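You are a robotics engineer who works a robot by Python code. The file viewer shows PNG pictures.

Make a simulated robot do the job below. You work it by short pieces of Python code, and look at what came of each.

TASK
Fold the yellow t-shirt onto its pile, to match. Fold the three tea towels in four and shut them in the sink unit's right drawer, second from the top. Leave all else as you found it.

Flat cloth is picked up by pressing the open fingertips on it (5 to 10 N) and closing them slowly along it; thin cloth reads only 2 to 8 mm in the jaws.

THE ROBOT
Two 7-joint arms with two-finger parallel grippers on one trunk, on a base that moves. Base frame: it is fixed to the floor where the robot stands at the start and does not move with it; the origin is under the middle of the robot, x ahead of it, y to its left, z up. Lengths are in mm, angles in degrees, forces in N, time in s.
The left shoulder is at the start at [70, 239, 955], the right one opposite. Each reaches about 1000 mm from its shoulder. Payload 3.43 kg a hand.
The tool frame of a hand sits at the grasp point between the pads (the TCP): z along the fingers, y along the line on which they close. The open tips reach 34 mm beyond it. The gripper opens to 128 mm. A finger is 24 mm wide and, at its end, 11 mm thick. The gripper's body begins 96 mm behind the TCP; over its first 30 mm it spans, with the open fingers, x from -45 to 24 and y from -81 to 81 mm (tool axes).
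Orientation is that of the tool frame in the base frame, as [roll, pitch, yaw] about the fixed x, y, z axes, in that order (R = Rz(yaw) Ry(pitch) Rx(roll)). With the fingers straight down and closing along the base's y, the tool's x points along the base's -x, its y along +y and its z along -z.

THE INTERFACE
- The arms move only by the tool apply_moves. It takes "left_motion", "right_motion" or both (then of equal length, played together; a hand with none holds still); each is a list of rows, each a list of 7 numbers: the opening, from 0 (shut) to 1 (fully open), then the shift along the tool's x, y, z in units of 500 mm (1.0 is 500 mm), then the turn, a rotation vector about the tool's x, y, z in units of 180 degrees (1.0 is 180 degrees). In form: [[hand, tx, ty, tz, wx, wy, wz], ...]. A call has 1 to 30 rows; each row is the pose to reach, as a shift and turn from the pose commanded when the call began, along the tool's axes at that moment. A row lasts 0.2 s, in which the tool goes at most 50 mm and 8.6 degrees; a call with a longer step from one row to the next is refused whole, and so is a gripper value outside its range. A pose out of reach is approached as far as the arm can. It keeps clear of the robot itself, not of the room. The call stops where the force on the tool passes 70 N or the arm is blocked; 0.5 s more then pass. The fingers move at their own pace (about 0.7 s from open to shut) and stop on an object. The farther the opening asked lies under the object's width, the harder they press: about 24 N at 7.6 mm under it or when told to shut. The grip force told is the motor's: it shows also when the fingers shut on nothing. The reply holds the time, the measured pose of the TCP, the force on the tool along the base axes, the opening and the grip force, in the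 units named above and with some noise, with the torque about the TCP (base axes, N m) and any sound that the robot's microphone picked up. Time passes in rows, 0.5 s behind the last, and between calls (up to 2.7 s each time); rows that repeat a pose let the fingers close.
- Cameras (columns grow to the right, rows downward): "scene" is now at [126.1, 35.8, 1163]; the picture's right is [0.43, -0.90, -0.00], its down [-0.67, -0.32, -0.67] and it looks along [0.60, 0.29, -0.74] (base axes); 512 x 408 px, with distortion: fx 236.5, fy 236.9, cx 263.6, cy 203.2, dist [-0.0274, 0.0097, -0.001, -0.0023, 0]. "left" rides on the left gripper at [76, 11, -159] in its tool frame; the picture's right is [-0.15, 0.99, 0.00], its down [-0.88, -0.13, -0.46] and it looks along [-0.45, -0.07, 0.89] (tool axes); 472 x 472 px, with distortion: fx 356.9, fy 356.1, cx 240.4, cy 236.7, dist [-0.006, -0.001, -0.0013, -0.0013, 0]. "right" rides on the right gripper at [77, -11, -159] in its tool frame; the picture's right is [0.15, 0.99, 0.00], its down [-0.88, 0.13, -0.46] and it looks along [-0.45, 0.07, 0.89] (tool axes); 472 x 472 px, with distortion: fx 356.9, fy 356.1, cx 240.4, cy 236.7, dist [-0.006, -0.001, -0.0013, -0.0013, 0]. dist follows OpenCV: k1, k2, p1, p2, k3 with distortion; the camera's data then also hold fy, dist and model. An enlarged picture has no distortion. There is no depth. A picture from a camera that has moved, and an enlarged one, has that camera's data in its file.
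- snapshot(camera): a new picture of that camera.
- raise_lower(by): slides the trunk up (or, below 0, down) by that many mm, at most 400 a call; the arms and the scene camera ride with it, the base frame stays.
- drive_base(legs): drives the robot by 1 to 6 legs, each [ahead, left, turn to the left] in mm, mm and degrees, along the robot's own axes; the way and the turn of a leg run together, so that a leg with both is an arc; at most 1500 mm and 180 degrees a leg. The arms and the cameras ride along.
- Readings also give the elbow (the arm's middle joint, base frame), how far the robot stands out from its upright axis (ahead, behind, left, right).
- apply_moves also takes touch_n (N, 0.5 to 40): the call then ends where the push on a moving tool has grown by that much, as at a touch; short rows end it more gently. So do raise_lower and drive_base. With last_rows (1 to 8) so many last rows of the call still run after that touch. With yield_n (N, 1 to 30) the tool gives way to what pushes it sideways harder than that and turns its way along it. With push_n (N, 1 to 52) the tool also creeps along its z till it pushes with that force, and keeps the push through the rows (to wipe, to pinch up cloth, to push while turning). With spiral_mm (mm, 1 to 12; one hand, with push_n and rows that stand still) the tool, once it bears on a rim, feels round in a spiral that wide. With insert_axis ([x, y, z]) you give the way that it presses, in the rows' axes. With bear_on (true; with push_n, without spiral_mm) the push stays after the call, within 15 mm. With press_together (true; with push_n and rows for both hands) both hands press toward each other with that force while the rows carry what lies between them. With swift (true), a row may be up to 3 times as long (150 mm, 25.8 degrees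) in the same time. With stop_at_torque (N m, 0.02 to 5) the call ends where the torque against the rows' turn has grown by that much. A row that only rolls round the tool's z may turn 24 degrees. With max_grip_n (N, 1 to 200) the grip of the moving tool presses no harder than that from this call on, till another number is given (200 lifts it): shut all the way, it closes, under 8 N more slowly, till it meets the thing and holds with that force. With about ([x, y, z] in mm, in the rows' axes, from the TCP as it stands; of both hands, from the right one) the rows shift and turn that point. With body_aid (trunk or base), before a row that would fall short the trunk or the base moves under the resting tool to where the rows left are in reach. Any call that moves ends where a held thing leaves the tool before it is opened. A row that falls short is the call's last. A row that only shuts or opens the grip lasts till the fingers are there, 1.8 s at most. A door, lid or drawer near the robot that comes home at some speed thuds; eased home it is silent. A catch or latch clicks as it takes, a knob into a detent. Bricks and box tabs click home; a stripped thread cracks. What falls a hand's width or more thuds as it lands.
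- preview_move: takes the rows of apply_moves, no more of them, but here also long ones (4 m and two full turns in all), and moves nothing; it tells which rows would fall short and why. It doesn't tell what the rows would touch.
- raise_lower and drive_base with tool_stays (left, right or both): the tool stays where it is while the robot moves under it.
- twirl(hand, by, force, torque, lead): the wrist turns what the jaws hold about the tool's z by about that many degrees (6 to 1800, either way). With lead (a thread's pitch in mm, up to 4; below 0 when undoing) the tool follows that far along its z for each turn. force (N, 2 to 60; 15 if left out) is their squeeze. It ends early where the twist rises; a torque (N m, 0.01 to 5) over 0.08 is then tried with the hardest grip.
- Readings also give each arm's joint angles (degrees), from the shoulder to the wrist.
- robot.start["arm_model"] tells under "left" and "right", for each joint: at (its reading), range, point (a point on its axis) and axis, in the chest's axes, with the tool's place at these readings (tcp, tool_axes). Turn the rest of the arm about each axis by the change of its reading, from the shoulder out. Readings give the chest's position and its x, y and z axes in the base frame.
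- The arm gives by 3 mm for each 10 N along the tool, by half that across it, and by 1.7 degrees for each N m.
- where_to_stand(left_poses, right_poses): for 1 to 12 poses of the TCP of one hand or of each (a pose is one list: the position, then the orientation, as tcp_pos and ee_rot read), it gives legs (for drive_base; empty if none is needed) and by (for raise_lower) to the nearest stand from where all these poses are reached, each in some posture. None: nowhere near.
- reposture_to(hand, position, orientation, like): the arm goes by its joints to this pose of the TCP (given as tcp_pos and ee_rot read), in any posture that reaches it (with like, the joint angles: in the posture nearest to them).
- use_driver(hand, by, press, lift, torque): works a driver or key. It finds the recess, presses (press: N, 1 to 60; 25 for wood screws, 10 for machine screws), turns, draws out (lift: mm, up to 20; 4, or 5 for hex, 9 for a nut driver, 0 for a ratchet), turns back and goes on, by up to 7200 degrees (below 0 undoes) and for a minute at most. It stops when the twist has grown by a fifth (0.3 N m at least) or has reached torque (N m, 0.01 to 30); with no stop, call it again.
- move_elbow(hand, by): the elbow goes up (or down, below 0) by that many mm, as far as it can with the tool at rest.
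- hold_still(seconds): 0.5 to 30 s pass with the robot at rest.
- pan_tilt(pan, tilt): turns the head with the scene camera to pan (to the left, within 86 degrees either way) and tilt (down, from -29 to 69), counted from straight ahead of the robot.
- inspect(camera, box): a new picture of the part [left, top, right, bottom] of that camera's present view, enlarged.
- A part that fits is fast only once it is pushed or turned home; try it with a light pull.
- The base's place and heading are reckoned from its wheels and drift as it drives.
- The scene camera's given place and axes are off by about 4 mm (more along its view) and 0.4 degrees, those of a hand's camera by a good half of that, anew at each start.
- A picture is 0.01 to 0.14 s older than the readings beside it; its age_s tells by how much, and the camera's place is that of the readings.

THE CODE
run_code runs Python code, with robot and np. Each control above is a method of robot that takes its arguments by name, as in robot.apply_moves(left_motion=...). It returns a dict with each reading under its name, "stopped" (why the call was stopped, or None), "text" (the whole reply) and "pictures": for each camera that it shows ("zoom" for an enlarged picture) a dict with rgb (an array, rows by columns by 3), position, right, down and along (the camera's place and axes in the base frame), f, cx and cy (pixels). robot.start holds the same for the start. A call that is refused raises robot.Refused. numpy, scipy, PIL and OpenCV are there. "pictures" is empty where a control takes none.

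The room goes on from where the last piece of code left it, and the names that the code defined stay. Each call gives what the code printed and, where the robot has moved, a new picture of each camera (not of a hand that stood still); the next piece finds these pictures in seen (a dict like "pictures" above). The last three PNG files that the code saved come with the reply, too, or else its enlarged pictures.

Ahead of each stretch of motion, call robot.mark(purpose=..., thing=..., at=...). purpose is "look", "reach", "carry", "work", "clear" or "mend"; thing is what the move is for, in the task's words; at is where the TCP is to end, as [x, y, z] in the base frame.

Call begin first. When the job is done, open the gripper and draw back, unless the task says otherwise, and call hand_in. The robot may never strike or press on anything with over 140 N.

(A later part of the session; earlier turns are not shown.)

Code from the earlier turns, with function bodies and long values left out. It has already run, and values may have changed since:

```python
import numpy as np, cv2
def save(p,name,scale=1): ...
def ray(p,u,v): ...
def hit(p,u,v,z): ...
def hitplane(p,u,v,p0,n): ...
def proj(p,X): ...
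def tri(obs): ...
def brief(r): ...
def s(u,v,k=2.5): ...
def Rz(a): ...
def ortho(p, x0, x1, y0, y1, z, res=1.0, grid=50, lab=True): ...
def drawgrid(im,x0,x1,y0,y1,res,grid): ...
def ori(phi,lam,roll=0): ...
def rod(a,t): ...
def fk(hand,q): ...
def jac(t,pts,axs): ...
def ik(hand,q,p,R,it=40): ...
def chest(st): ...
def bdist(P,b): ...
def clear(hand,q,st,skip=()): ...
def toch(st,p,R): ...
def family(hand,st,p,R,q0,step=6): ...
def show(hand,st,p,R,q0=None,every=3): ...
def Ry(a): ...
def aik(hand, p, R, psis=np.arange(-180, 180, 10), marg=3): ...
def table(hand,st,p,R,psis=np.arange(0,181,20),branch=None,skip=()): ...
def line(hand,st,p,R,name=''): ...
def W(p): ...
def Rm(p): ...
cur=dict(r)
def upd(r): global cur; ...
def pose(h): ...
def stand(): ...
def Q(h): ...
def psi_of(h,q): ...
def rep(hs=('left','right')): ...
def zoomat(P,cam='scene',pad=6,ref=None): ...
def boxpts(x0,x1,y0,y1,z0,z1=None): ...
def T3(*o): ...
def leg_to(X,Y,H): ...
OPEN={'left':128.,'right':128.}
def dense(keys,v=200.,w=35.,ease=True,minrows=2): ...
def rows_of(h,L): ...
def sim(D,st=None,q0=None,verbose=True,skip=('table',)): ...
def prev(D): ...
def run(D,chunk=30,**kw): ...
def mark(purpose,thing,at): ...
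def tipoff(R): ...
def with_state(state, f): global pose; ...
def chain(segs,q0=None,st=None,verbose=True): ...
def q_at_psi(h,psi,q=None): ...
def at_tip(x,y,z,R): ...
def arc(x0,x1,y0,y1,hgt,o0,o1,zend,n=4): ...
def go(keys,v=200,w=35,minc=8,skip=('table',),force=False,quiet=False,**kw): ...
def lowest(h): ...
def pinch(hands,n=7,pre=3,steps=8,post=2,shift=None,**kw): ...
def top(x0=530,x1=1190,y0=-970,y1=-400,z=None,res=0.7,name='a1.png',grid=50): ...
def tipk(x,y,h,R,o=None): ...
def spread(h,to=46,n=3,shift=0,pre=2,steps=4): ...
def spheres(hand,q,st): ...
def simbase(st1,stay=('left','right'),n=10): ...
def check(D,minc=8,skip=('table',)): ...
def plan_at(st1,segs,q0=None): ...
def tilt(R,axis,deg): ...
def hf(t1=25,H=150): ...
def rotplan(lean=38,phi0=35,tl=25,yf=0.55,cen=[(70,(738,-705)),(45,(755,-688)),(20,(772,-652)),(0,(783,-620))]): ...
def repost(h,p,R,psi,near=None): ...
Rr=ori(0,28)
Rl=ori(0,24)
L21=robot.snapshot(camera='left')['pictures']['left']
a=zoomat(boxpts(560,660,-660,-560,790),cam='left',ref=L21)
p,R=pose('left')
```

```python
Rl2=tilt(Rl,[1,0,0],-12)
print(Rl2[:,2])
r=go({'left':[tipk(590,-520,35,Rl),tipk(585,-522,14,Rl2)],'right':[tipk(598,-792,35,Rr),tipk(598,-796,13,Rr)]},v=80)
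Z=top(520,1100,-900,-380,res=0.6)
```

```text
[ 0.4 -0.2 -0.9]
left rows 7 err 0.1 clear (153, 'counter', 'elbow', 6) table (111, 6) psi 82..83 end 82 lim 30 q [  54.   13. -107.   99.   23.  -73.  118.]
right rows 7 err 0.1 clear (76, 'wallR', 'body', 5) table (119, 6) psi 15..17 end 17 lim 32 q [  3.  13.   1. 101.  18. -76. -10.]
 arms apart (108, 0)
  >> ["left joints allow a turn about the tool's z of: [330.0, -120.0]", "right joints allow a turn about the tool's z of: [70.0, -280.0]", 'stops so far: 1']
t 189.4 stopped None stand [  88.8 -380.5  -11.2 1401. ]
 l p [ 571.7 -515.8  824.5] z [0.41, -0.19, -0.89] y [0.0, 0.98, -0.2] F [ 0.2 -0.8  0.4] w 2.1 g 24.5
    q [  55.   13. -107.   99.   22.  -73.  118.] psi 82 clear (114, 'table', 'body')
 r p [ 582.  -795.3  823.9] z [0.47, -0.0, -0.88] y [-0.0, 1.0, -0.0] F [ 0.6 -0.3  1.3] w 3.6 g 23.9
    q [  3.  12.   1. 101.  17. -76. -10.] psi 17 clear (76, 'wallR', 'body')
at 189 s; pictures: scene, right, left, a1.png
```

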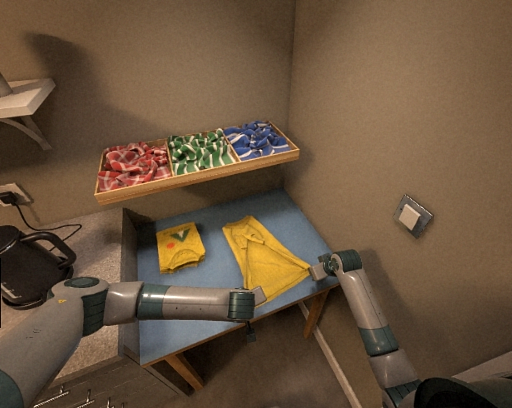

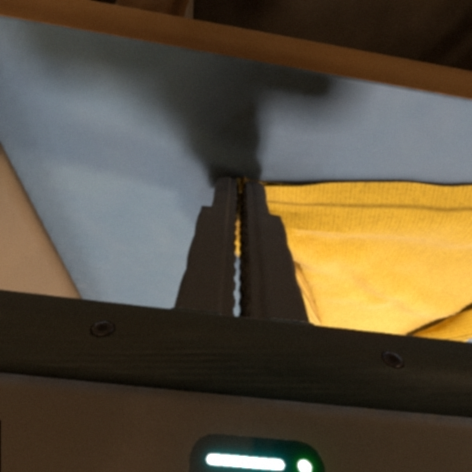

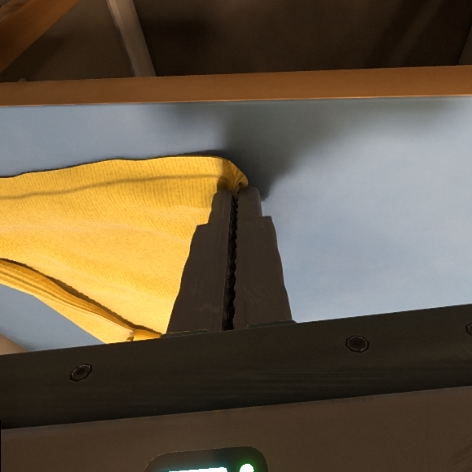

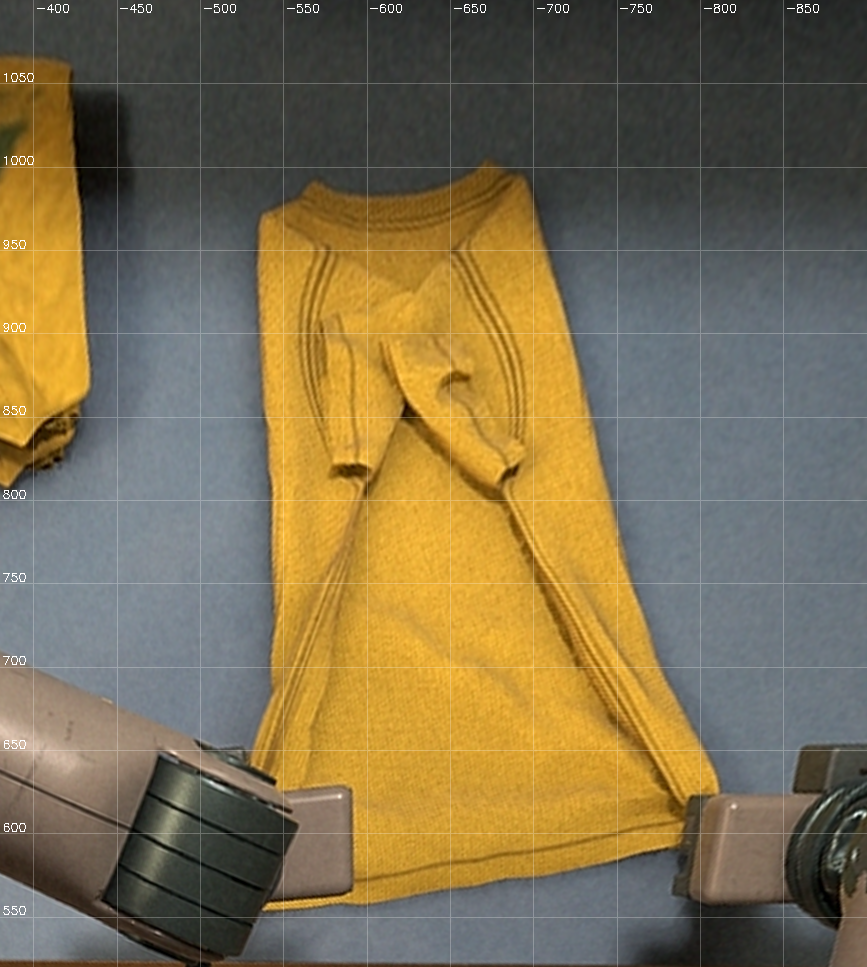

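```python
mark('work','the yellow t-shirt',tipk(586,-706,16,Rr)[0])
Rr2=ori(6,26)
r=go({'right':[tipk(596,-780,48,Rr),tipk(592,-742,60,Rr2),tipk(588,-714,42,Rr2),tipk(587,-706,17,Rr2)]},v=90)
Z=top(520,1100,-900,-380,res=0.6)
```

```text
right rows 11 err 0.1 clear (77, 'wallR', 'body', 0) table (123, 0) psi 12..16 end 12 lim 28 q [  1.   8.  -6. 106.  13. -80.  -9.]
 arms apart (75, 9)
  >> ["right joints allow a turn about the tool's z of: [50.0, -280.0]", 'stops so far: 1']
t 192.0 stopped None stand [  88.8 -380.2  -11.2 1401. ]
 r p [ 572.1 -707.3  827.5] z [0.44, 0.05, -0.9] y [-0.11, 0.99, 0.0] F [ 1.1 -1.9  0.4] w 3.6 g 24.0
    q [  1.   9.  -6. 106.  14. -80.  -8.] psi 13 clear (129, 'table', 'body')
at 192 s; pictures: scene, right, a1.png
```

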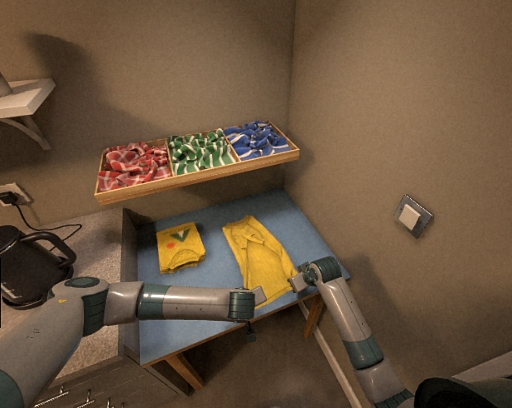

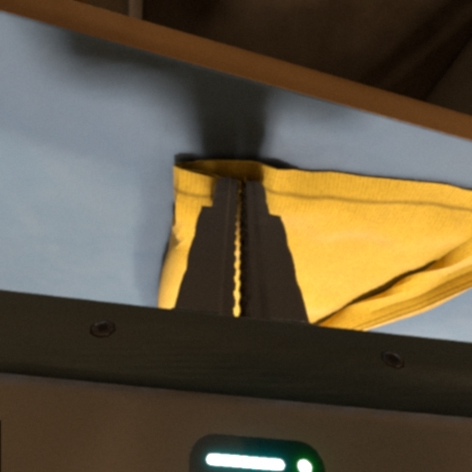

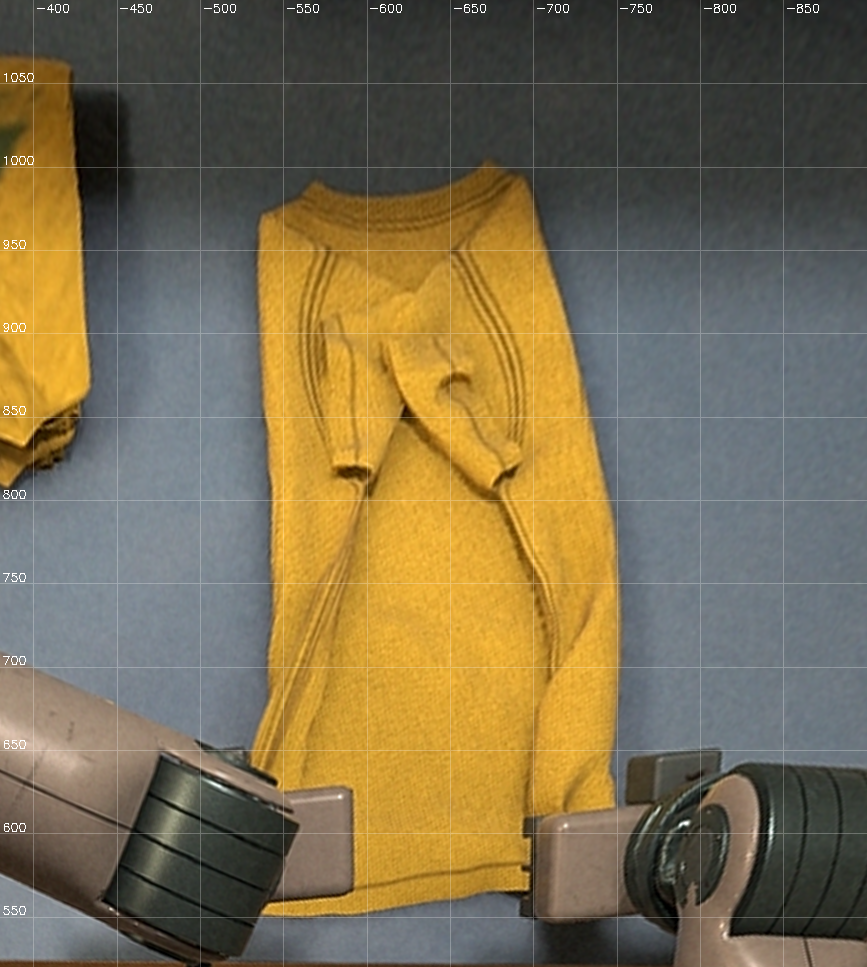

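```python
r=go({'right':[tipk(574,-700,16,Rr2)]},v=60,quiet=True)
mark('clear','the yellow t-shirt',(580,-790,880))
r=go({'right':[tipk(573,-690,16,Rr2,20),tipk(571,-670,16,Rr2,26),tipk(572,-680,55,Rr2,30),tipk(590,-790,85,Rr,60)]},v=90,quiet=True)
Rl3=ori(6,22)
mark('work','the yellow t-shirt',tipk(565,-625,16,Rl3)[0])
r=go({'left':[tipk(580,-540,50,Rl),tipk(572,-580,62,Rl3),tipk(568,-612,44,Rl3),tipk(566,-622,17,Rl3)]},v=90)
Z=top(520,1100,-900,-380,res=0.6)
```

```text
>> ["right joints allow a turn about the tool's z of: [50.0, -280.0]", 'stops so far: 1']
  >> ["right joints allow a turn about the tool's z of: [70.0, -280.0]", 'stops so far: 1']
left rows 12 err 0.1 clear (157, 'counter', 'elbow', 0) table (115, 0) psi 76..82 end 76 lim 15 q [  55.   -8. -104.   75.   36.  -83.  114.]
 arms apart (37, 9)
  >> ["left joints allow a turn about the tool's z of: [310.0, -80.0]", 'stops so far: 1']
t 199.6 stopped None stand [  88.7 -381.6  -11.2 1400.1]
 l p [ 552.8 -622.7  828.8] z [0.37, 0.03, -0.93] y [-0.1, 1.0, -0.0] F [0.1 0.7 0.7] w 2.1 g 23.7
    q [  54.   -8. -104.   77.   36.  -84.  114.] psi 75 clear (136, 'table', 'body')
at 200 s; pictures: scene, right, left, a1.png
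```

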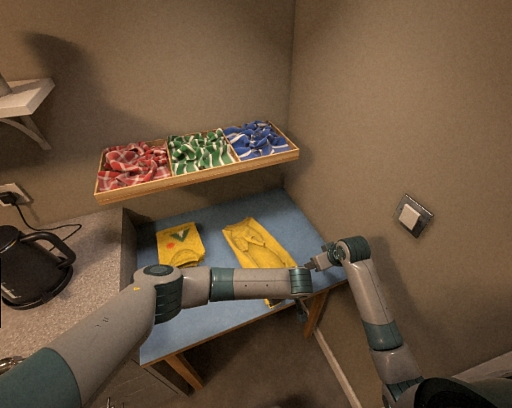

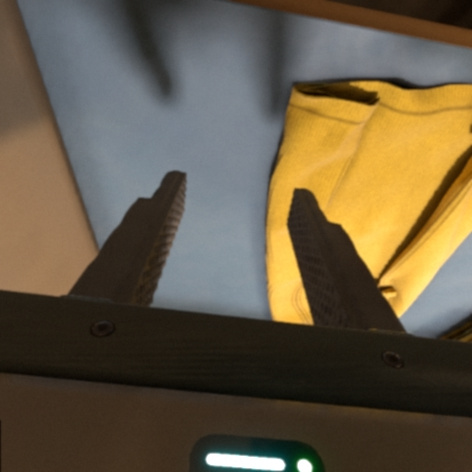

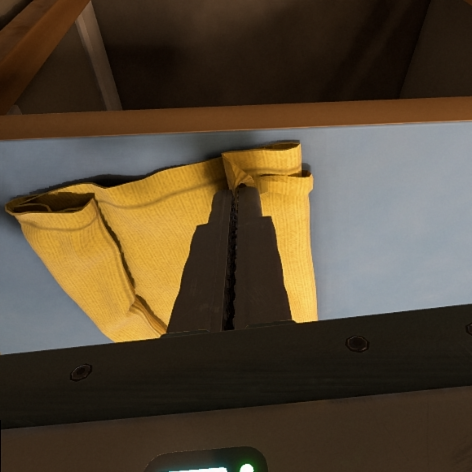

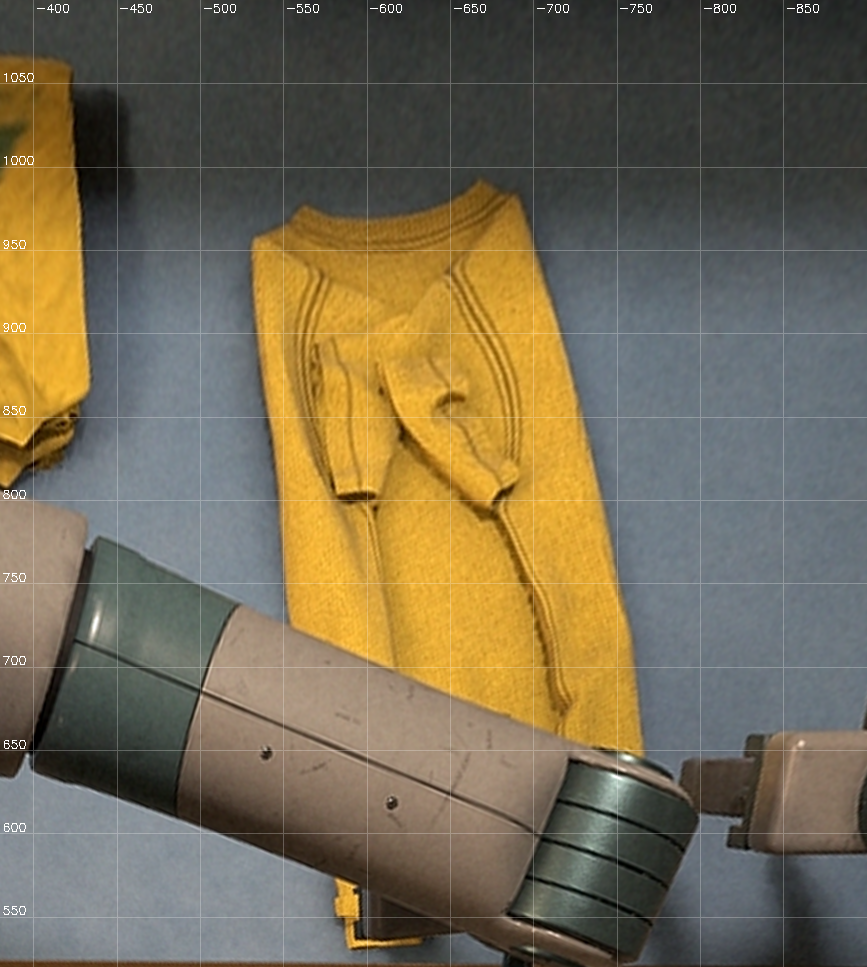

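```python
L22=seen['left']
a=robot.inspect(camera='left',box=[190,110,340,260])['pictures']['zoom']; save(a,'a1.png',2)
save(ortho(L22,500,720,-790,-540,788,0.28,20),'a2.png')
```

```text
at 200 s; pictures: a1.png, a2.png
```

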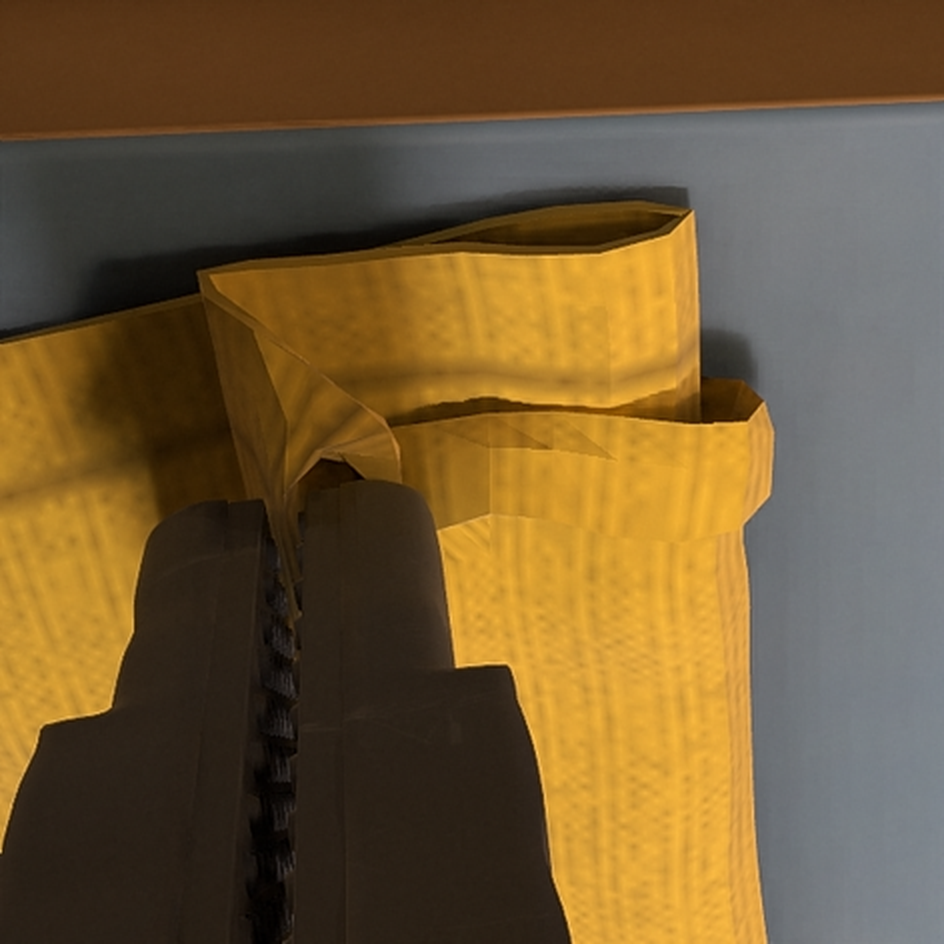

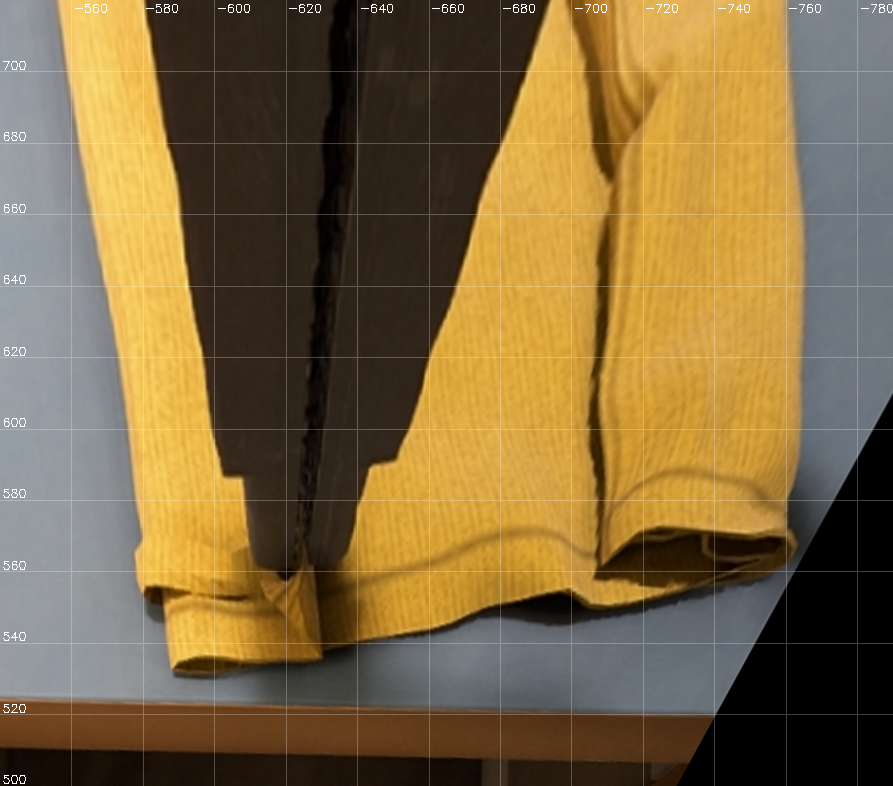

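```python
r=go({'left':[tipk(571,-632,26,Rl3),tipk(573,-642,17,Rl3)],'right':[tipk(590,-800,85,Rr),tipk(590,-815,85,Rr)]},v=60,quiet=True)
mark('clear','the yellow t-shirt',(600,-450,890))
r=go({'left':[tipk(574,-651,16,Rl3,20),tipk(575,-664,16,Rl3,24),tipk(577,-655,55,Rl3,30),tipk(620,-440,100,ori(5,22),80)]},v=110)
Z=top(520,1100,-900,-380,res=0.6); save(Z,'a2.png',2)
```

```text
>> ["left joints allow a turn about the tool's z of: [190.0, -80.0]", "right joints allow a turn about the tool's z of: [80.0, -270.0]", 'stops so far: 1']
left rows 17 err 67.5 clear (160, 'kettle', 'elbow', 16) table (118, 2) psi 60..78 end 78 lim 13 q [ 58.  20. -96. 108.  35. -91. 108.]
 arms apart (20, 4)
!! reach left 15.797442659138913
Traceback (most recent call last):
  File "code91", line 4, in <module>
    r=go({'left':[tipk(574,-651,16,Rl3,20),tipk(575,-664,16,Rl3,24),tipk(577,-655,55,Rl3,30),tipk(620,-440,100,ori(5,22),80)]},v=110)
  File "code30", line 14, in go
    if not force and not check(D,minc,skip): raise RuntimeError('path not clear')
                                             ^^^^^^^^^^^^^^^^^^^^^^^^^^^^^^^^^^^^
RuntimeError: path not clear
at 201 s; pictures: scene, right, left
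```

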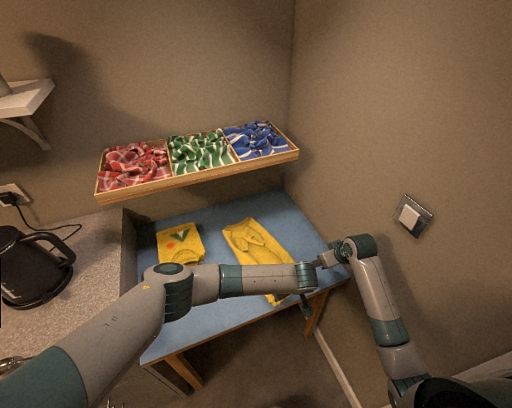

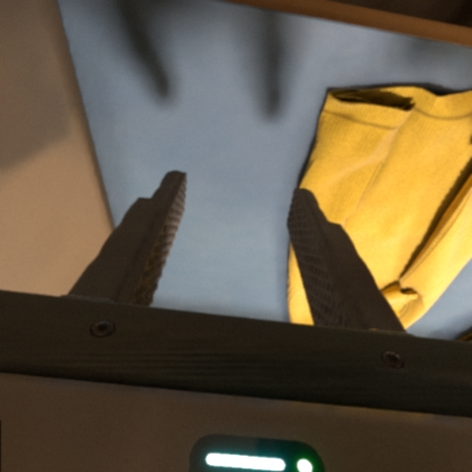

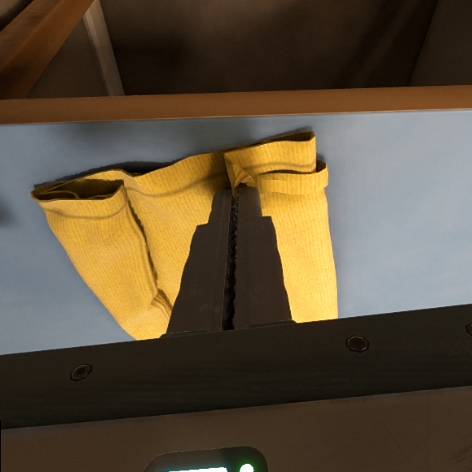

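```python
Rl4=tilt(Rl3,[1,0,0],-7)
r=go({'left':[tipk(574,-651,17,Rl4,20),tipk(575,-664,17,Rl4,24),tipk(577,-655,55,Rl4,30),tipk(620,-440,100,ori(5,22),80)]},v=110)
Z=top(520,1100,-900,-380,res=0.6); save(Z,'a2.png',2)
```

```text
left rows 17 err 0.1 clear (156, 'kettle', 'elbow', 16) table (125, 2) psi 74..86 end 86 lim 13 q [  63.   19. -103.  108.   39.  -88.  114.]
 arms apart (31, 4)
  >> ["left joints allow a turn about the tool's z of: [320.0, -130.0]", 'stops so far: 1']
t 205.1 stopped None stand [  89.1 -380.3  -11.2 1400.3]
 l p [ 606.8 -441.1  911.7] z [0.37, 0.03, -0.93] y [-0.09, 1.0, -0.0] F [-0.2  0.1 -0.1] w 80.0 g 0.1
    q [  64.   18. -103.  108.   39.  -88.  114.] psi 86 clear (155, 'kettle', 'elbow')
at 205 s; pictures: scene, left, a1.png, a2.png
```

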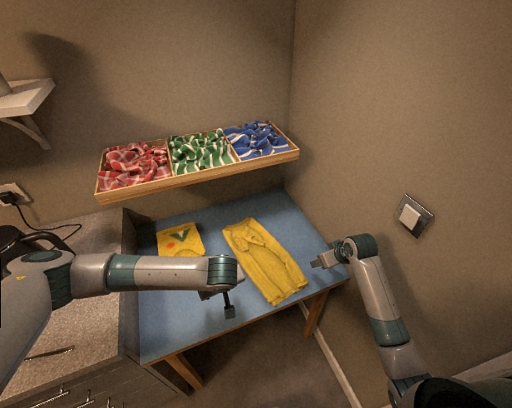

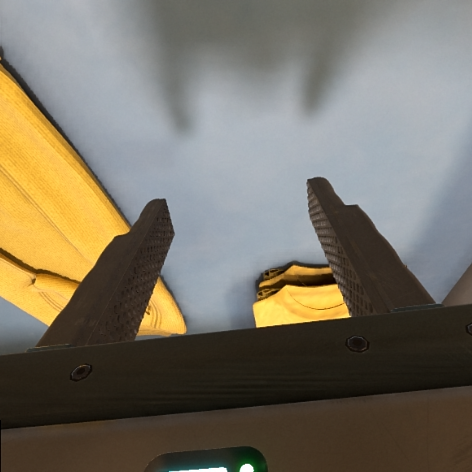

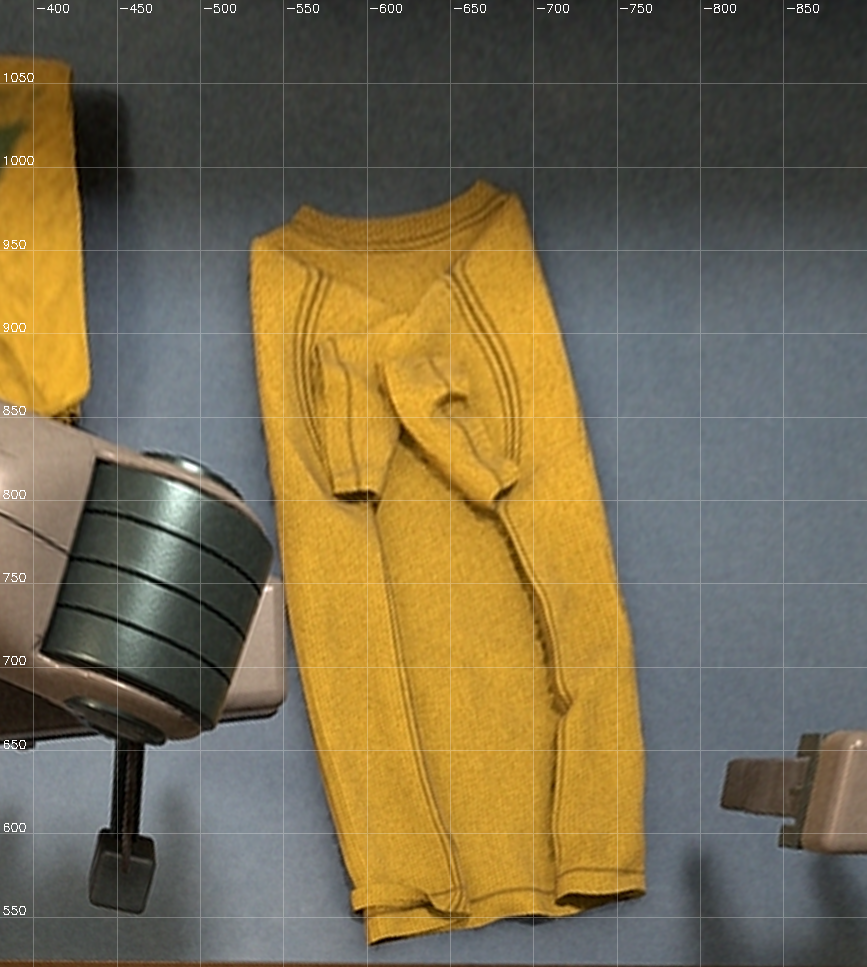

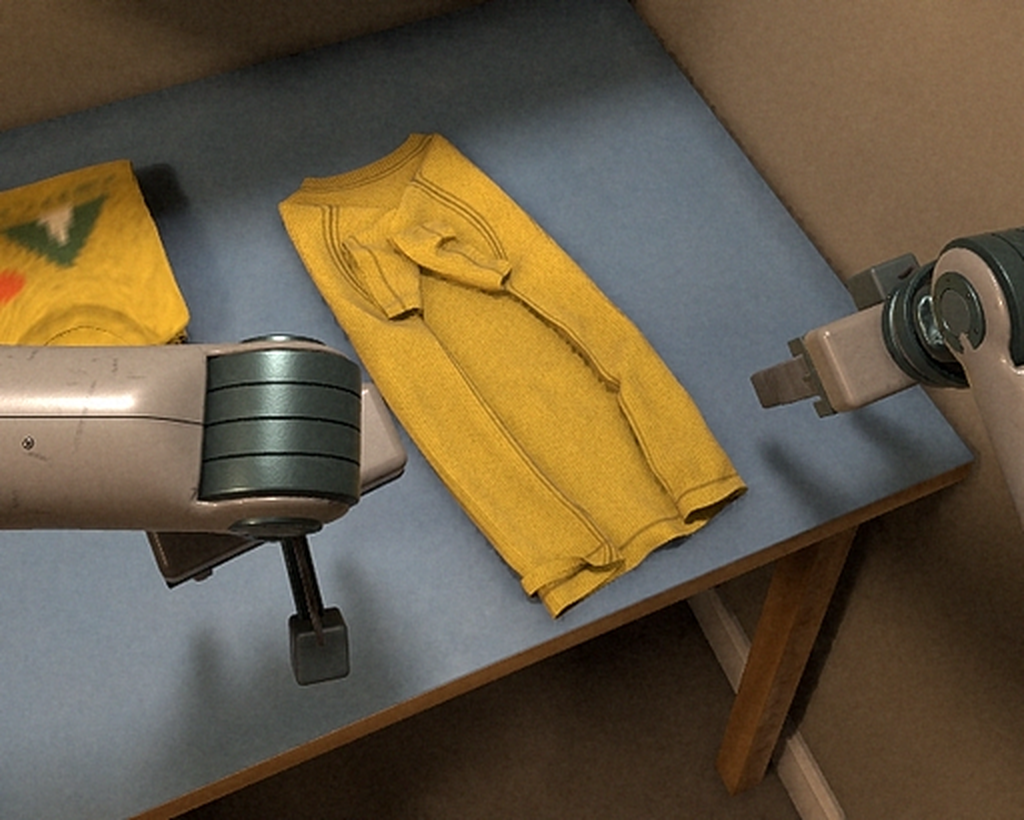

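```python
Rg=ori(9,25)
mark('work','the yellow t-shirt',at_tip(752,-657,784,Rg))
r=go({'right':[tipk(700,-720,70,ori(5,26),110),(at_tip(752,-657,805,Rg),Rg,118),(at_tip(752,-657,786,Rg),Rg,118)]},v=130)
o=cur['right_width']
rows=[[o/128,0,0,0,0,0,0]]*3+[[(o-38*(i+1)/4)/128,0,11*(i+1)/4/500,0,0,0,0] for i in range(4)]+[[(o-38)/128,0,11/500,0,0,0,0]]
r=upd(robot.apply_moves(right_motion=rows,push_n=3.5)); OPEN['right']=o-38; rep(('right',))
```

```text
right rows 13 err 0.1 clear (59, 'switch', 'wrist', 0) table (121, 12) psi 6..17 end 6 lim 24 q [ 24.   1. -11.  74.  10. -73. -10.]
 arms apart (100, 12)
  >> ["right joints allow a turn about the tool's z of: [50.0, -260.0]", 'stops so far: 1']
t 208.8 stopped None stand [  90.  -379.7  -11.2 1400.3]
 r p [ 746.7 -658.3  821.3] z [0.42, 0.07, -0.91] y [-0.15, 0.99, 0.0] F [ 0.9 -1.3  2.2] w 118.4 g 0.0
    q [ 24.   1. -12.  75.  10. -73.  -9.] psi 7 clear (126, 'table', 'body')
t 210.7 stopped None stand [  89.8 -379.8  -11.2 1400.3]
 r p [ 745.9 -648.3  820.2] z [0.42, 0.06, -0.91] y [-0.15, 0.99, -0.0] F [ 0.2 -2.4  2.6] w 78.3 g 0.6
    q [ 24.   1. -12.  75.   9. -73.  -8.] psi 7 clear (124, 'table', 'body')
at 211 s; pictures: scene, right
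```

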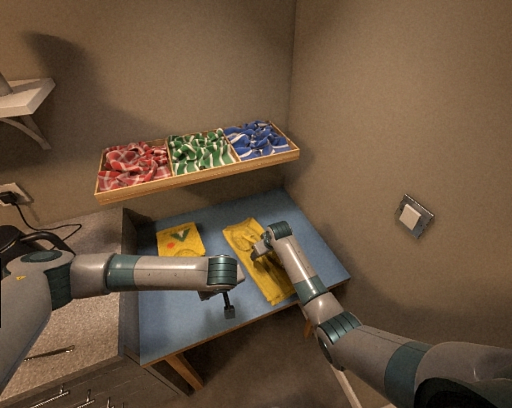

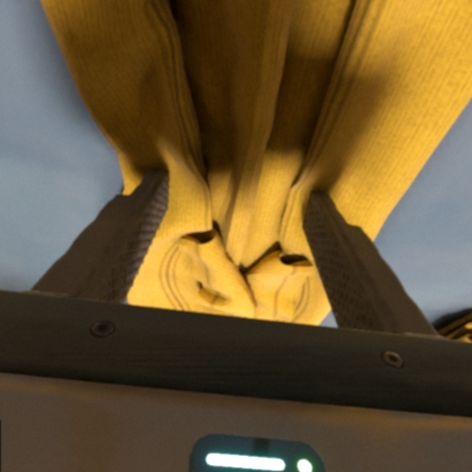

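```python
mark('mend','the yellow t-shirt',at_tip(752,-657,784,Rg))
o=cur['right_width']
rows=[[o/128,0,0,0,0,0,0]]*1+[[(o+34*(i+1)/4)/128,0,-9*(i+1)/4/500,0,0,0,0] for i in range(4)]+[[(o+34)/128,0,-9/500,0,0,0,0]]
r=upd(robot.apply_moves(right_motion=rows,push_n=3.5)); OPEN['right']=o+34
p,R=pose('right')
mark('clear','the yellow t-shirt',(640,-800,890))
r=go({'right':[(p+[0,0,30],None,None),tipk(650,-800,85,ori(0,26),40)]},v=150)
Z=top(520,1100,-900,-380,res=0.6)
```

```text
right rows 11 err 0.0 clear (71, 'switch', 'wrist', 10) table (124, 0) psi 7..15 end 15 lim 24 q [ 13.  13.  -0. 101.  17. -88.  -8.]
 arms apart (100, 0)
  >> ["right joints allow a turn about the tool's z of: [80.0, -270.0]", 'stops so far: 1']
t 215.7 stopped None stand [  89.5 -380.5  -11.2 1400.3]
 r p [ 635.6 -801.3  894.3] z [0.44, -0.0, -0.9] y [-0.0, 1.0, -0.0] F [ 1.3 -1.4  0.2] w 39.1 g 0.1
    q [ 13.  13.  -1. 101.  18. -88.  -7.] psi 16 clear (68, 'switch', 'wrist')
at 216 s; pictures: scene, right, a1.png
```

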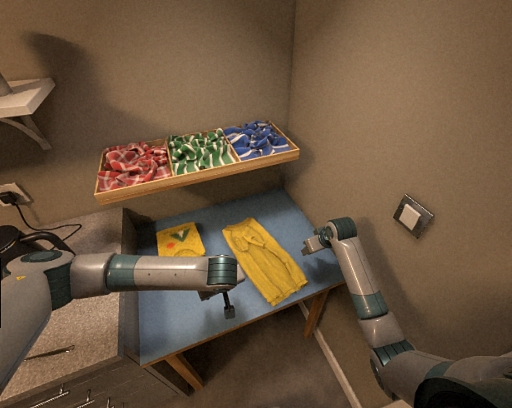

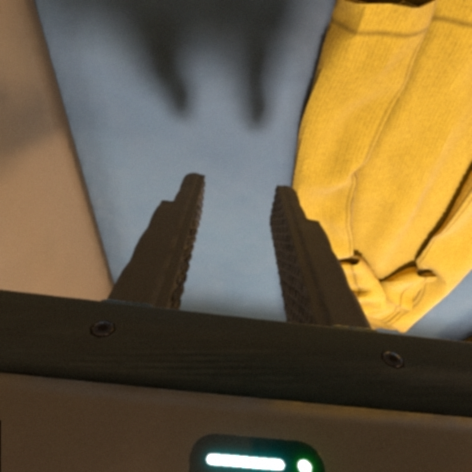

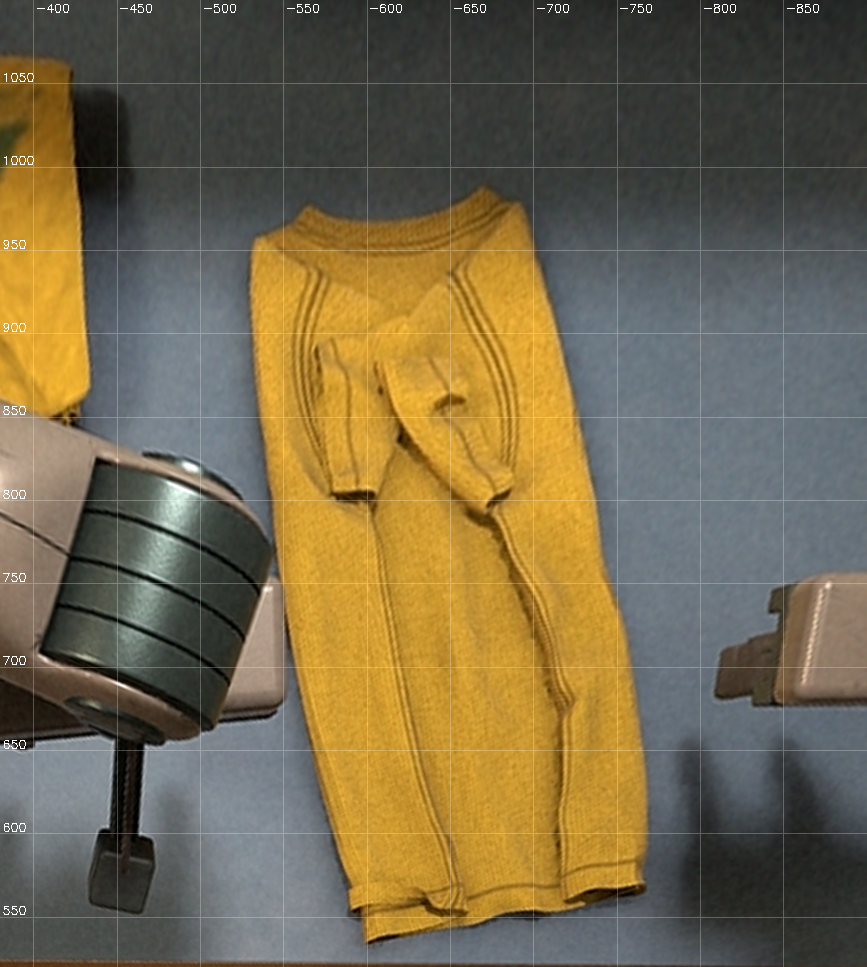

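```python
A=8.5; dA=np.array([np.cos(np.radians(A)),np.sin(np.radians(A)),0]); nA=np.array([-dA[1],dA[0],0])
RLs=ori(-90+A,8); RRs=ori(90+A,8)
gL=np.array([566,-600,0.]); gR=np.array([589,-752,0.])
def both(sx,h,tl,o=None,inw=0):
    return {'left':tipk(*(gL+dA*sx-nA*inw)[:2],h,tilt(RLs,nA,-tl),o),'right':tipk(*(gR+dA*sx+nA*inw)[:2],h,tilt(RRs,nA,-tl),o)}
def seq(*L): return {h:[k[h] for k in L] for h in ('left','right')}
c1=seq(both(0,35,0,34)); c2=seq(both(0,4,0,0)); c3=seq(both(12,60,8),both(55,125,18),both(115,158,25))
q=chain([c1,c2,c3])
```

```text
left rows 17 err 0.1 clear (156, 'kettle', 'elbow', 0) table (160, 16) psi 86..100 end 100 lim 23 q [  71.   -0. -116.   81.   70.  -55.   21.]
right rows 17 err 0.1 clear (6, 'wallR', 'elbow', 15) table (160, 16) psi 16..45 end 45 lim 19 q [ 26.  29. -31.  87.  45. -96. -83.]
 arms apart (101, 16)
left rows 3 err 0.1 clear (215, 'shelf', 'elbow', 0) table (129, 2) psi 100..100 end 100 lim 22 q [  68.   -1. -117.   77.   69.  -53.   20.]
right rows 3 err 0.1 clear (7, 'wallR', 'elbow', 0) table (129, 2) psi 45..45 end 45 lim 20 q [ 25.  28. -32.  83.  44. -92. -85.]
 arms apart (101, 2)
left rows 8 err 0.1 clear (199, 'shelf', 'body', 7) table (136, 0) psi 100..110 end 110 lim 22 q [  85.   -0. -119.   91.   55.  -67.   35.]
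right rows 8 err 0.1 clear (-12, 'wallR', 'elbow', 3) table (135, 0) psi 40..45 end 40 lim 23 q [ 29.  29. -25.  97.  44. -85. -83.]
 arms apart (101, 7)
at 216 s; pictures: none, as the robot has not moved
```

```python
RLs=ori(-90+A,12); RRs=ori(-90+A,-10)
c1=seq(both(0,35,0,34)); c2=seq(both(0,4,0,0)); c3=seq(both(12,60,8),both(55,125,18),both(115,158,25))
q=chain([c1,c2,c3])
st=stand(); st1=(st[0]+110*dA[0],st[1]+110*dA[1],st[2],st[3])
state={h:(c3[h][-1][0]+110*dA,c3[h][-1][1],0) for h in c3}
c4=seq(both(290,120,30),both(340,60,30),both(342,22,26))
with_state(state,lambda:chain([c4],q,st1))
```

```text
left rows 16 err 0.1 clear (155, 'kettle', 'elbow', 0) table (158, 15) psi 86..102 end 102 lim 24 q [  72.    1. -118.   84.   67.  -50.   25.]
right rows 16 err 15.6 clear (71, 'wallR', 'body', 0) table (150, 15) psi -22..15 end -22 lim 7 q [  24.  -10.   25.   85.  -11. -108.   48.]
 arms apart (61, 15)
left rows 3 err 0.1 clear (210, 'shelf', 'elbow', 0) table (127, 2) psi 102..102 end 102 lim 23 q [  69.    0. -119.   80.   66.  -48.   23.]
right rows 3 err 10.5 clear (82, 'wallR', 'wrist', 1) table (132, 2) psi -22..-22 end -22 lim 7 q [  24.   -9.   26.   82.  -11. -106.   48.]
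 arms apart (64, 0)
left rows 8 err 0.1 clear (201, 'shelf', 'body', 7) table (134, 0) psi 102..111 end 111 lim 23 q [  85.    2. -120.   94.   51.  -63.   38.]
right rows 8 err 22.5 clear (75, 'switch', 'wrist', 4) table (137, 0) psi -22..9 end 7 lim 8 q [  25.    8.    2.   96.   26. -101.   74.]
 arms apart (60, 3)
left rows 8 err 0.1 clear (69, 'shelf', 'wrist', 5) table (106, 7) psi 111..115 end 114 lim 21 q [  72.   -2. -125.   59.   53.  -43.   20.]
right rows 8 err 0.1 clear (38, 'shelf', 'wrist', 4) table (110, 7) psi 4..7 end 4 lim 15 q [ 37.   3.  -1.  52.  23. -69.  63.]
 arms apart (70, 0)
at 216 s; pictures: none, as the robot has not moved
```

```python
def q_for(h,p,R,psi,st=None):
    sols=[q for ps,q in aik(h,*toch(st or stand(),p,R),np.array([psi]))]
    return min(sols,key=lambda x:np.abs(x-Q(h)).sum())
c1=seq(both(0,42,0,34))
qr=q_for('right',*c1['right'][0][:2],15)
with_state({'right':c1['right'][0]},lambda:chain([c1,c2,c3],{'right':qr}))
mark('reach','the yellow t-shirt',c2['right'][0][0])
r=repost('right',*c1['right'][0][:2],15)
r=go(c1,w=45)
```

```text
left rows 15 err 0.1 clear (156, 'kettle', 'elbow', 0) table (165, 14) psi 86..102 end 102 lim 25 q [  72.    2. -118.   85.   67.  -50.   25.]
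right rows 15 err 0.0 clear (82, 'wallR', 'wrist', 0) table (170, 14) psi 19..19 end 19 lim 7 q [  21.   15.   -8.   87.   28. -108.   81.]
 arms apart (70, 14)
left rows 3 err 0.1 clear (210, 'shelf', 'elbow', 0) table (127, 2) psi 102..102 end 102 lim 23 q [  69.    0. -119.   80.   66.  -48.   23.]
right rows 3 err 0.1 clear (82, 'wallR', 'wrist', 0) table (132, 2) psi 20..20 end 20 lim 8 q [  20.   14.   -9.   82.   27. -102.   79.]
 arms apart (70, 0)
left rows 8 err 0.1 clear (201, 'shelf', 'body', 7) table (134, 0) psi 102..111 end 111 lim 23 q [  85.    2. -120.   94.   51.  -63.   38.]
right rows 8 err 0.1 clear (73, 'switch', 'wrist', 3) table (137, 0) psi 14..20 end 14 lim 11 q [ 25.  13.  -3.  96.  31. -98.  79.]
 arms apart (70, 0)
repost right [  21.   12.   -4.   87.   24. -109.   77.] worst (68, 'switch', 'wrist') zmin 856
t 218.4 stopped None stand [  89.9 -380.5  -11.2 1400.1]
 r p [ 589.6 -757.5  855.6] z [-0.03, 0.17, -0.98] y [0.99, 0.15, -0.0] F [ 1.1 -0.9 -0.2] w 39.1 g 0.0
    q [  21.   12.   -4.   88.   23. -110.   77.] psi 14 clear (81, 'wallR', 'wrist')
left rows 13 err 0.1 clear (155, 'kettle', 'elbow', 0) table (165, 12) psi 86..102 end 102 lim 25 q [  72.    2. -118.   85.   67.  -50.   25.]
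right rows 13 err 0.1 clear (82, 'wallR', 'wrist', 0) table (170, 12) psi 20..20 end 20 lim 7 q [  21.   15.   -9.   87.   28. -108.   81.]
 arms apart (70, 12)
  >> ["left joints allow a turn about the tool's z of: [210.0, -190.0]", "right joints allow a turn about the tool's z of: [120.0, -280.0]", 'stops so far: 1']
t 221.6 stopped None stand [  89.9 -381.1  -11.2 1399.9]
 l p [ 565.  -593.   854.7] z [0.03, -0.2, -0.98] y [0.99, 0.15, 0.0] F [0.1 0.3 0.5] w 34.0 g 0.1
    q [  72.    2. -117.   85.   66.  -51.   26.] psi 102 clear (169, 'table', 'body')
 r p [ 590.9 -758.1  855. ] z [-0.03, 0.17, -0.98] y [0.99, 0.15, -0.0] F [ 1.  -0.9 -0.3] w 33.0 g 0.1
    q [  21.   12.   -4.   87.   23. -110.   77.] psi 14 clear (80, 'wallR', 'wrist')
at 222 s; pictures: scene, right, left
```

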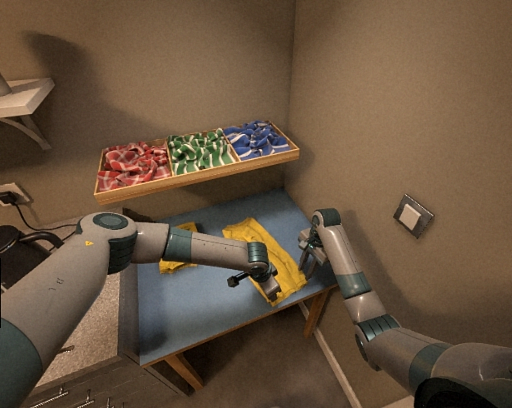

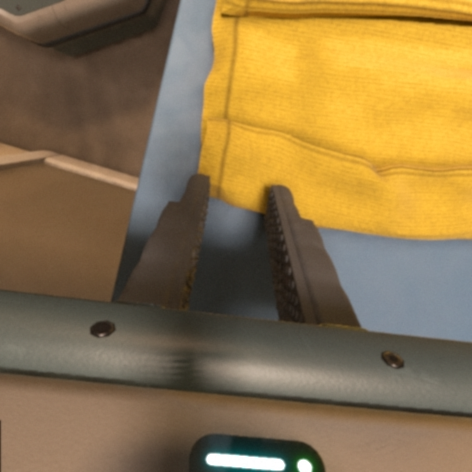

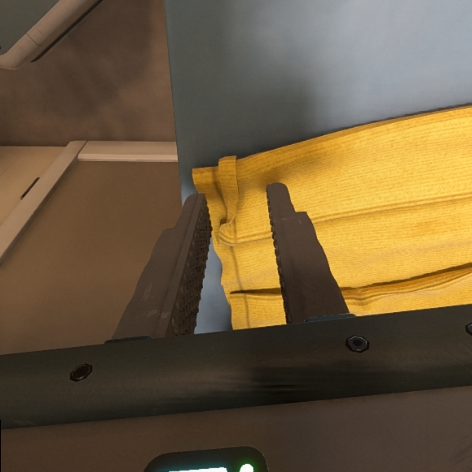

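```python
L23=seen['left'];R23=seen['right']
save(np.hstack([ortho(L23,510,650,-680,-560,787,0.25,20),ortho(R23,510,650,-800,-680,787,0.25,20)]),'a1.png')
```

```text
at 222 s; pictures: a1.png
```

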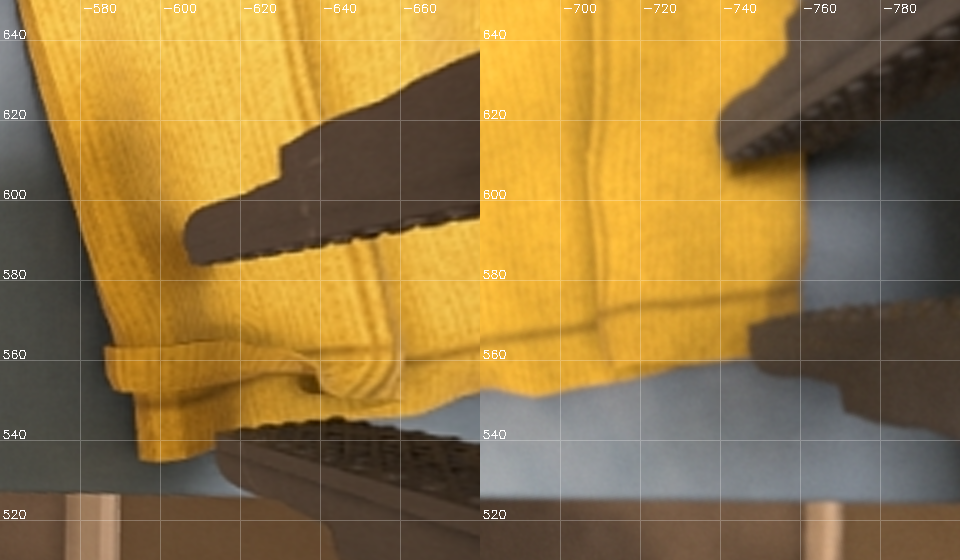

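```python
gL=np.array([562,-599,0.]); gR=np.array([585,-750,0.])
mark('work','the yellow t-shirt',both(0,4,0)['right'][0])
r=go(seq(both(0,16,0,34),both(0,7,0,34)),v=70,quiet=True)
r=pinch(('left','right'),n=6,pre=3,steps=3,post=1)
r=go(seq(both(10,55,8)),v=100)
```

```text
>> ["left joints allow a turn about the tool's z of: [200.0, -190.0]", "right joints allow a turn about the tool's z of: [120.0, -280.0]", 'stops so far: 1']
['stops so far: 1']
t 230.5 stopped None stand [  88.8 -380.5  -11.2 1400. ]
 l p [ 561.3 -593.6  817.6] z [0.03, -0.21, -0.98] y [0.99, 0.14, 0.0] F [ 0.5 -0.4  5.4] w 4.2 g 23.6
    q [  68.    1. -118.   81.   64.  -49.   24.] psi 100 clear (131, 'table', 'body')
 r p [ 585.6 -755.5  818.5] z [-0.02, 0.16, -0.99] y [0.99, 0.15, 0.01] F [ 0.2 -0.6  6.4] w 3.6 g 7.8
    q [  19.   11.   -4.   84.   22. -104.   76.] psi 14 clear (84, 'wallR', 'wrist')
[array([ 561. , -591. ,  782.3]), array([ 586.4, -759.6,  783.3])]
left rows 6 err 0.0 clear (210, 'shelf', 'elbow', 3) table (130, 0) psi 100..102 end 102 lim 24 q [  73.    1. -118.   90.   56.  -57.   34.]
right rows 6 err 0.1 clear (80, 'wallR', 'wrist', 4) table (135, 0) psi 13..14 end 13 lim 9 q [  17.   12.   -1.   94.   25. -106.   76.]
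 arms apart (67, 0)
  >> ["left joints allow a turn about the tool's z of: [220.0, -190.0]", "right joints allow a turn about the tool's z of: [110.0, -280.0]", 'stops so far: 1']
t 232.1 stopped None stand [  89.7 -381.2  -11.2 1399.9]
 l p [ 566.6 -591.3  865.4] z [0.16, -0.18, -0.97] y [0.98, 0.15, 0.13] F [ 0.1  0.2 -0.2] w 4.2 g 23.5
    q [  72.    1. -117.   90.   56.  -57.   34.] psi 101 clear (173, 'table', 'body')
 r p [ 590.4 -755.2  865. ] z [0.1, 0.2, -0.98] y [0.98, 0.14, 0.13] F [ 0.1 -0.4 -0.6] w 3.4 g 8.0
    q [  17.   12.   -1.   94.   25. -106.   76.] psi 13 clear (78, 'wallR', 'wrist')
at 232 s; pictures: scene, right, left
```

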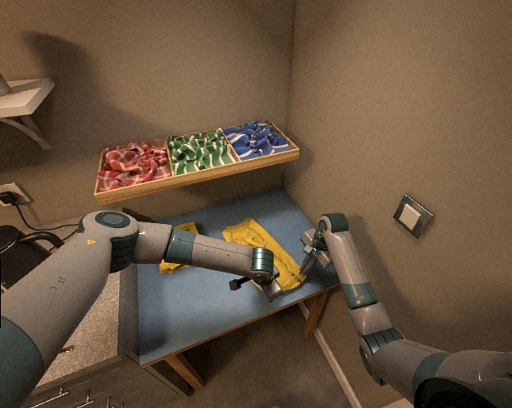

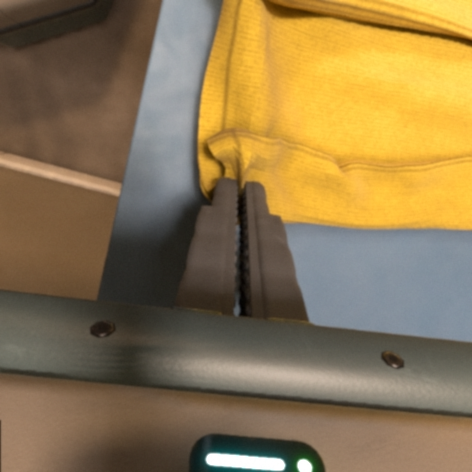

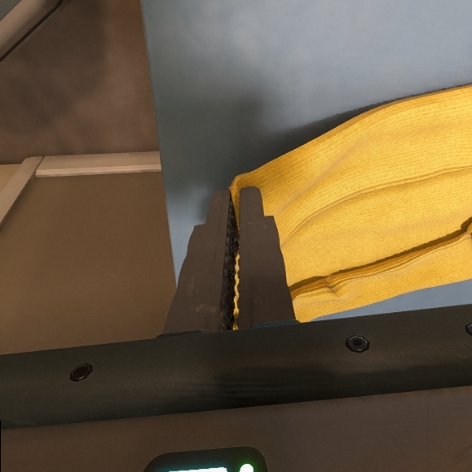

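```python
mark('work','the yellow t-shirt',both(340,25,26)['right'][0])
r=go(seq(both(50,122,18,inw=-3),both(105,158,25,inw=-5)),v=130)
Z=top(520,1100,-900,-380,res=0.6)
```

```text
left rows 8 err 0.0 clear (208, 'shelf', 'elbow', 0) table (173, 0) psi 101..108 end 108 lim 24 q [  83.    3. -118.   97.   49.  -67.   39.]
right rows 8 err 0.0 clear (69, 'switch', 'wrist', 3) table (175, 0) psi 9..13 end 9 lim 9 q [  24.    9.    2.   99.   27. -101.   75.]
 arms apart (69, 0)
  >> ["left joints allow a turn about the tool's z of: [230.0, -200.0]", "right joints allow a turn about the tool's z of: [100.0, -290.0]", 'stops so far: 1']
t 234.2 stopped None stand [  90.2 -381.2  -11.2 1400.5]
 l p [ 649.3 -573.5  968.9] z [0.44, -0.15, -0.88] y [0.9, 0.13, 0.43] F [-0.3 -0.  -0.6] w 4.2 g 24.2
    q [  84.    3. -118.   98.   48.  -67.   40.] psi 108 clear (216, 'shelf', 'body')
 r p [ 676.5 -747.6  969. ] z [0.39, 0.23, -0.89] y [0.89, 0.13, 0.43] F [ 0.5 -2.  -0.2] w 3.4 g 7.6
    q [  23.    9.    2.   99.   28. -102.   75.] psi 8 clear (76, 'wallR', 'wrist')
at 234 s; pictures: scene, right, left, a1.png
```

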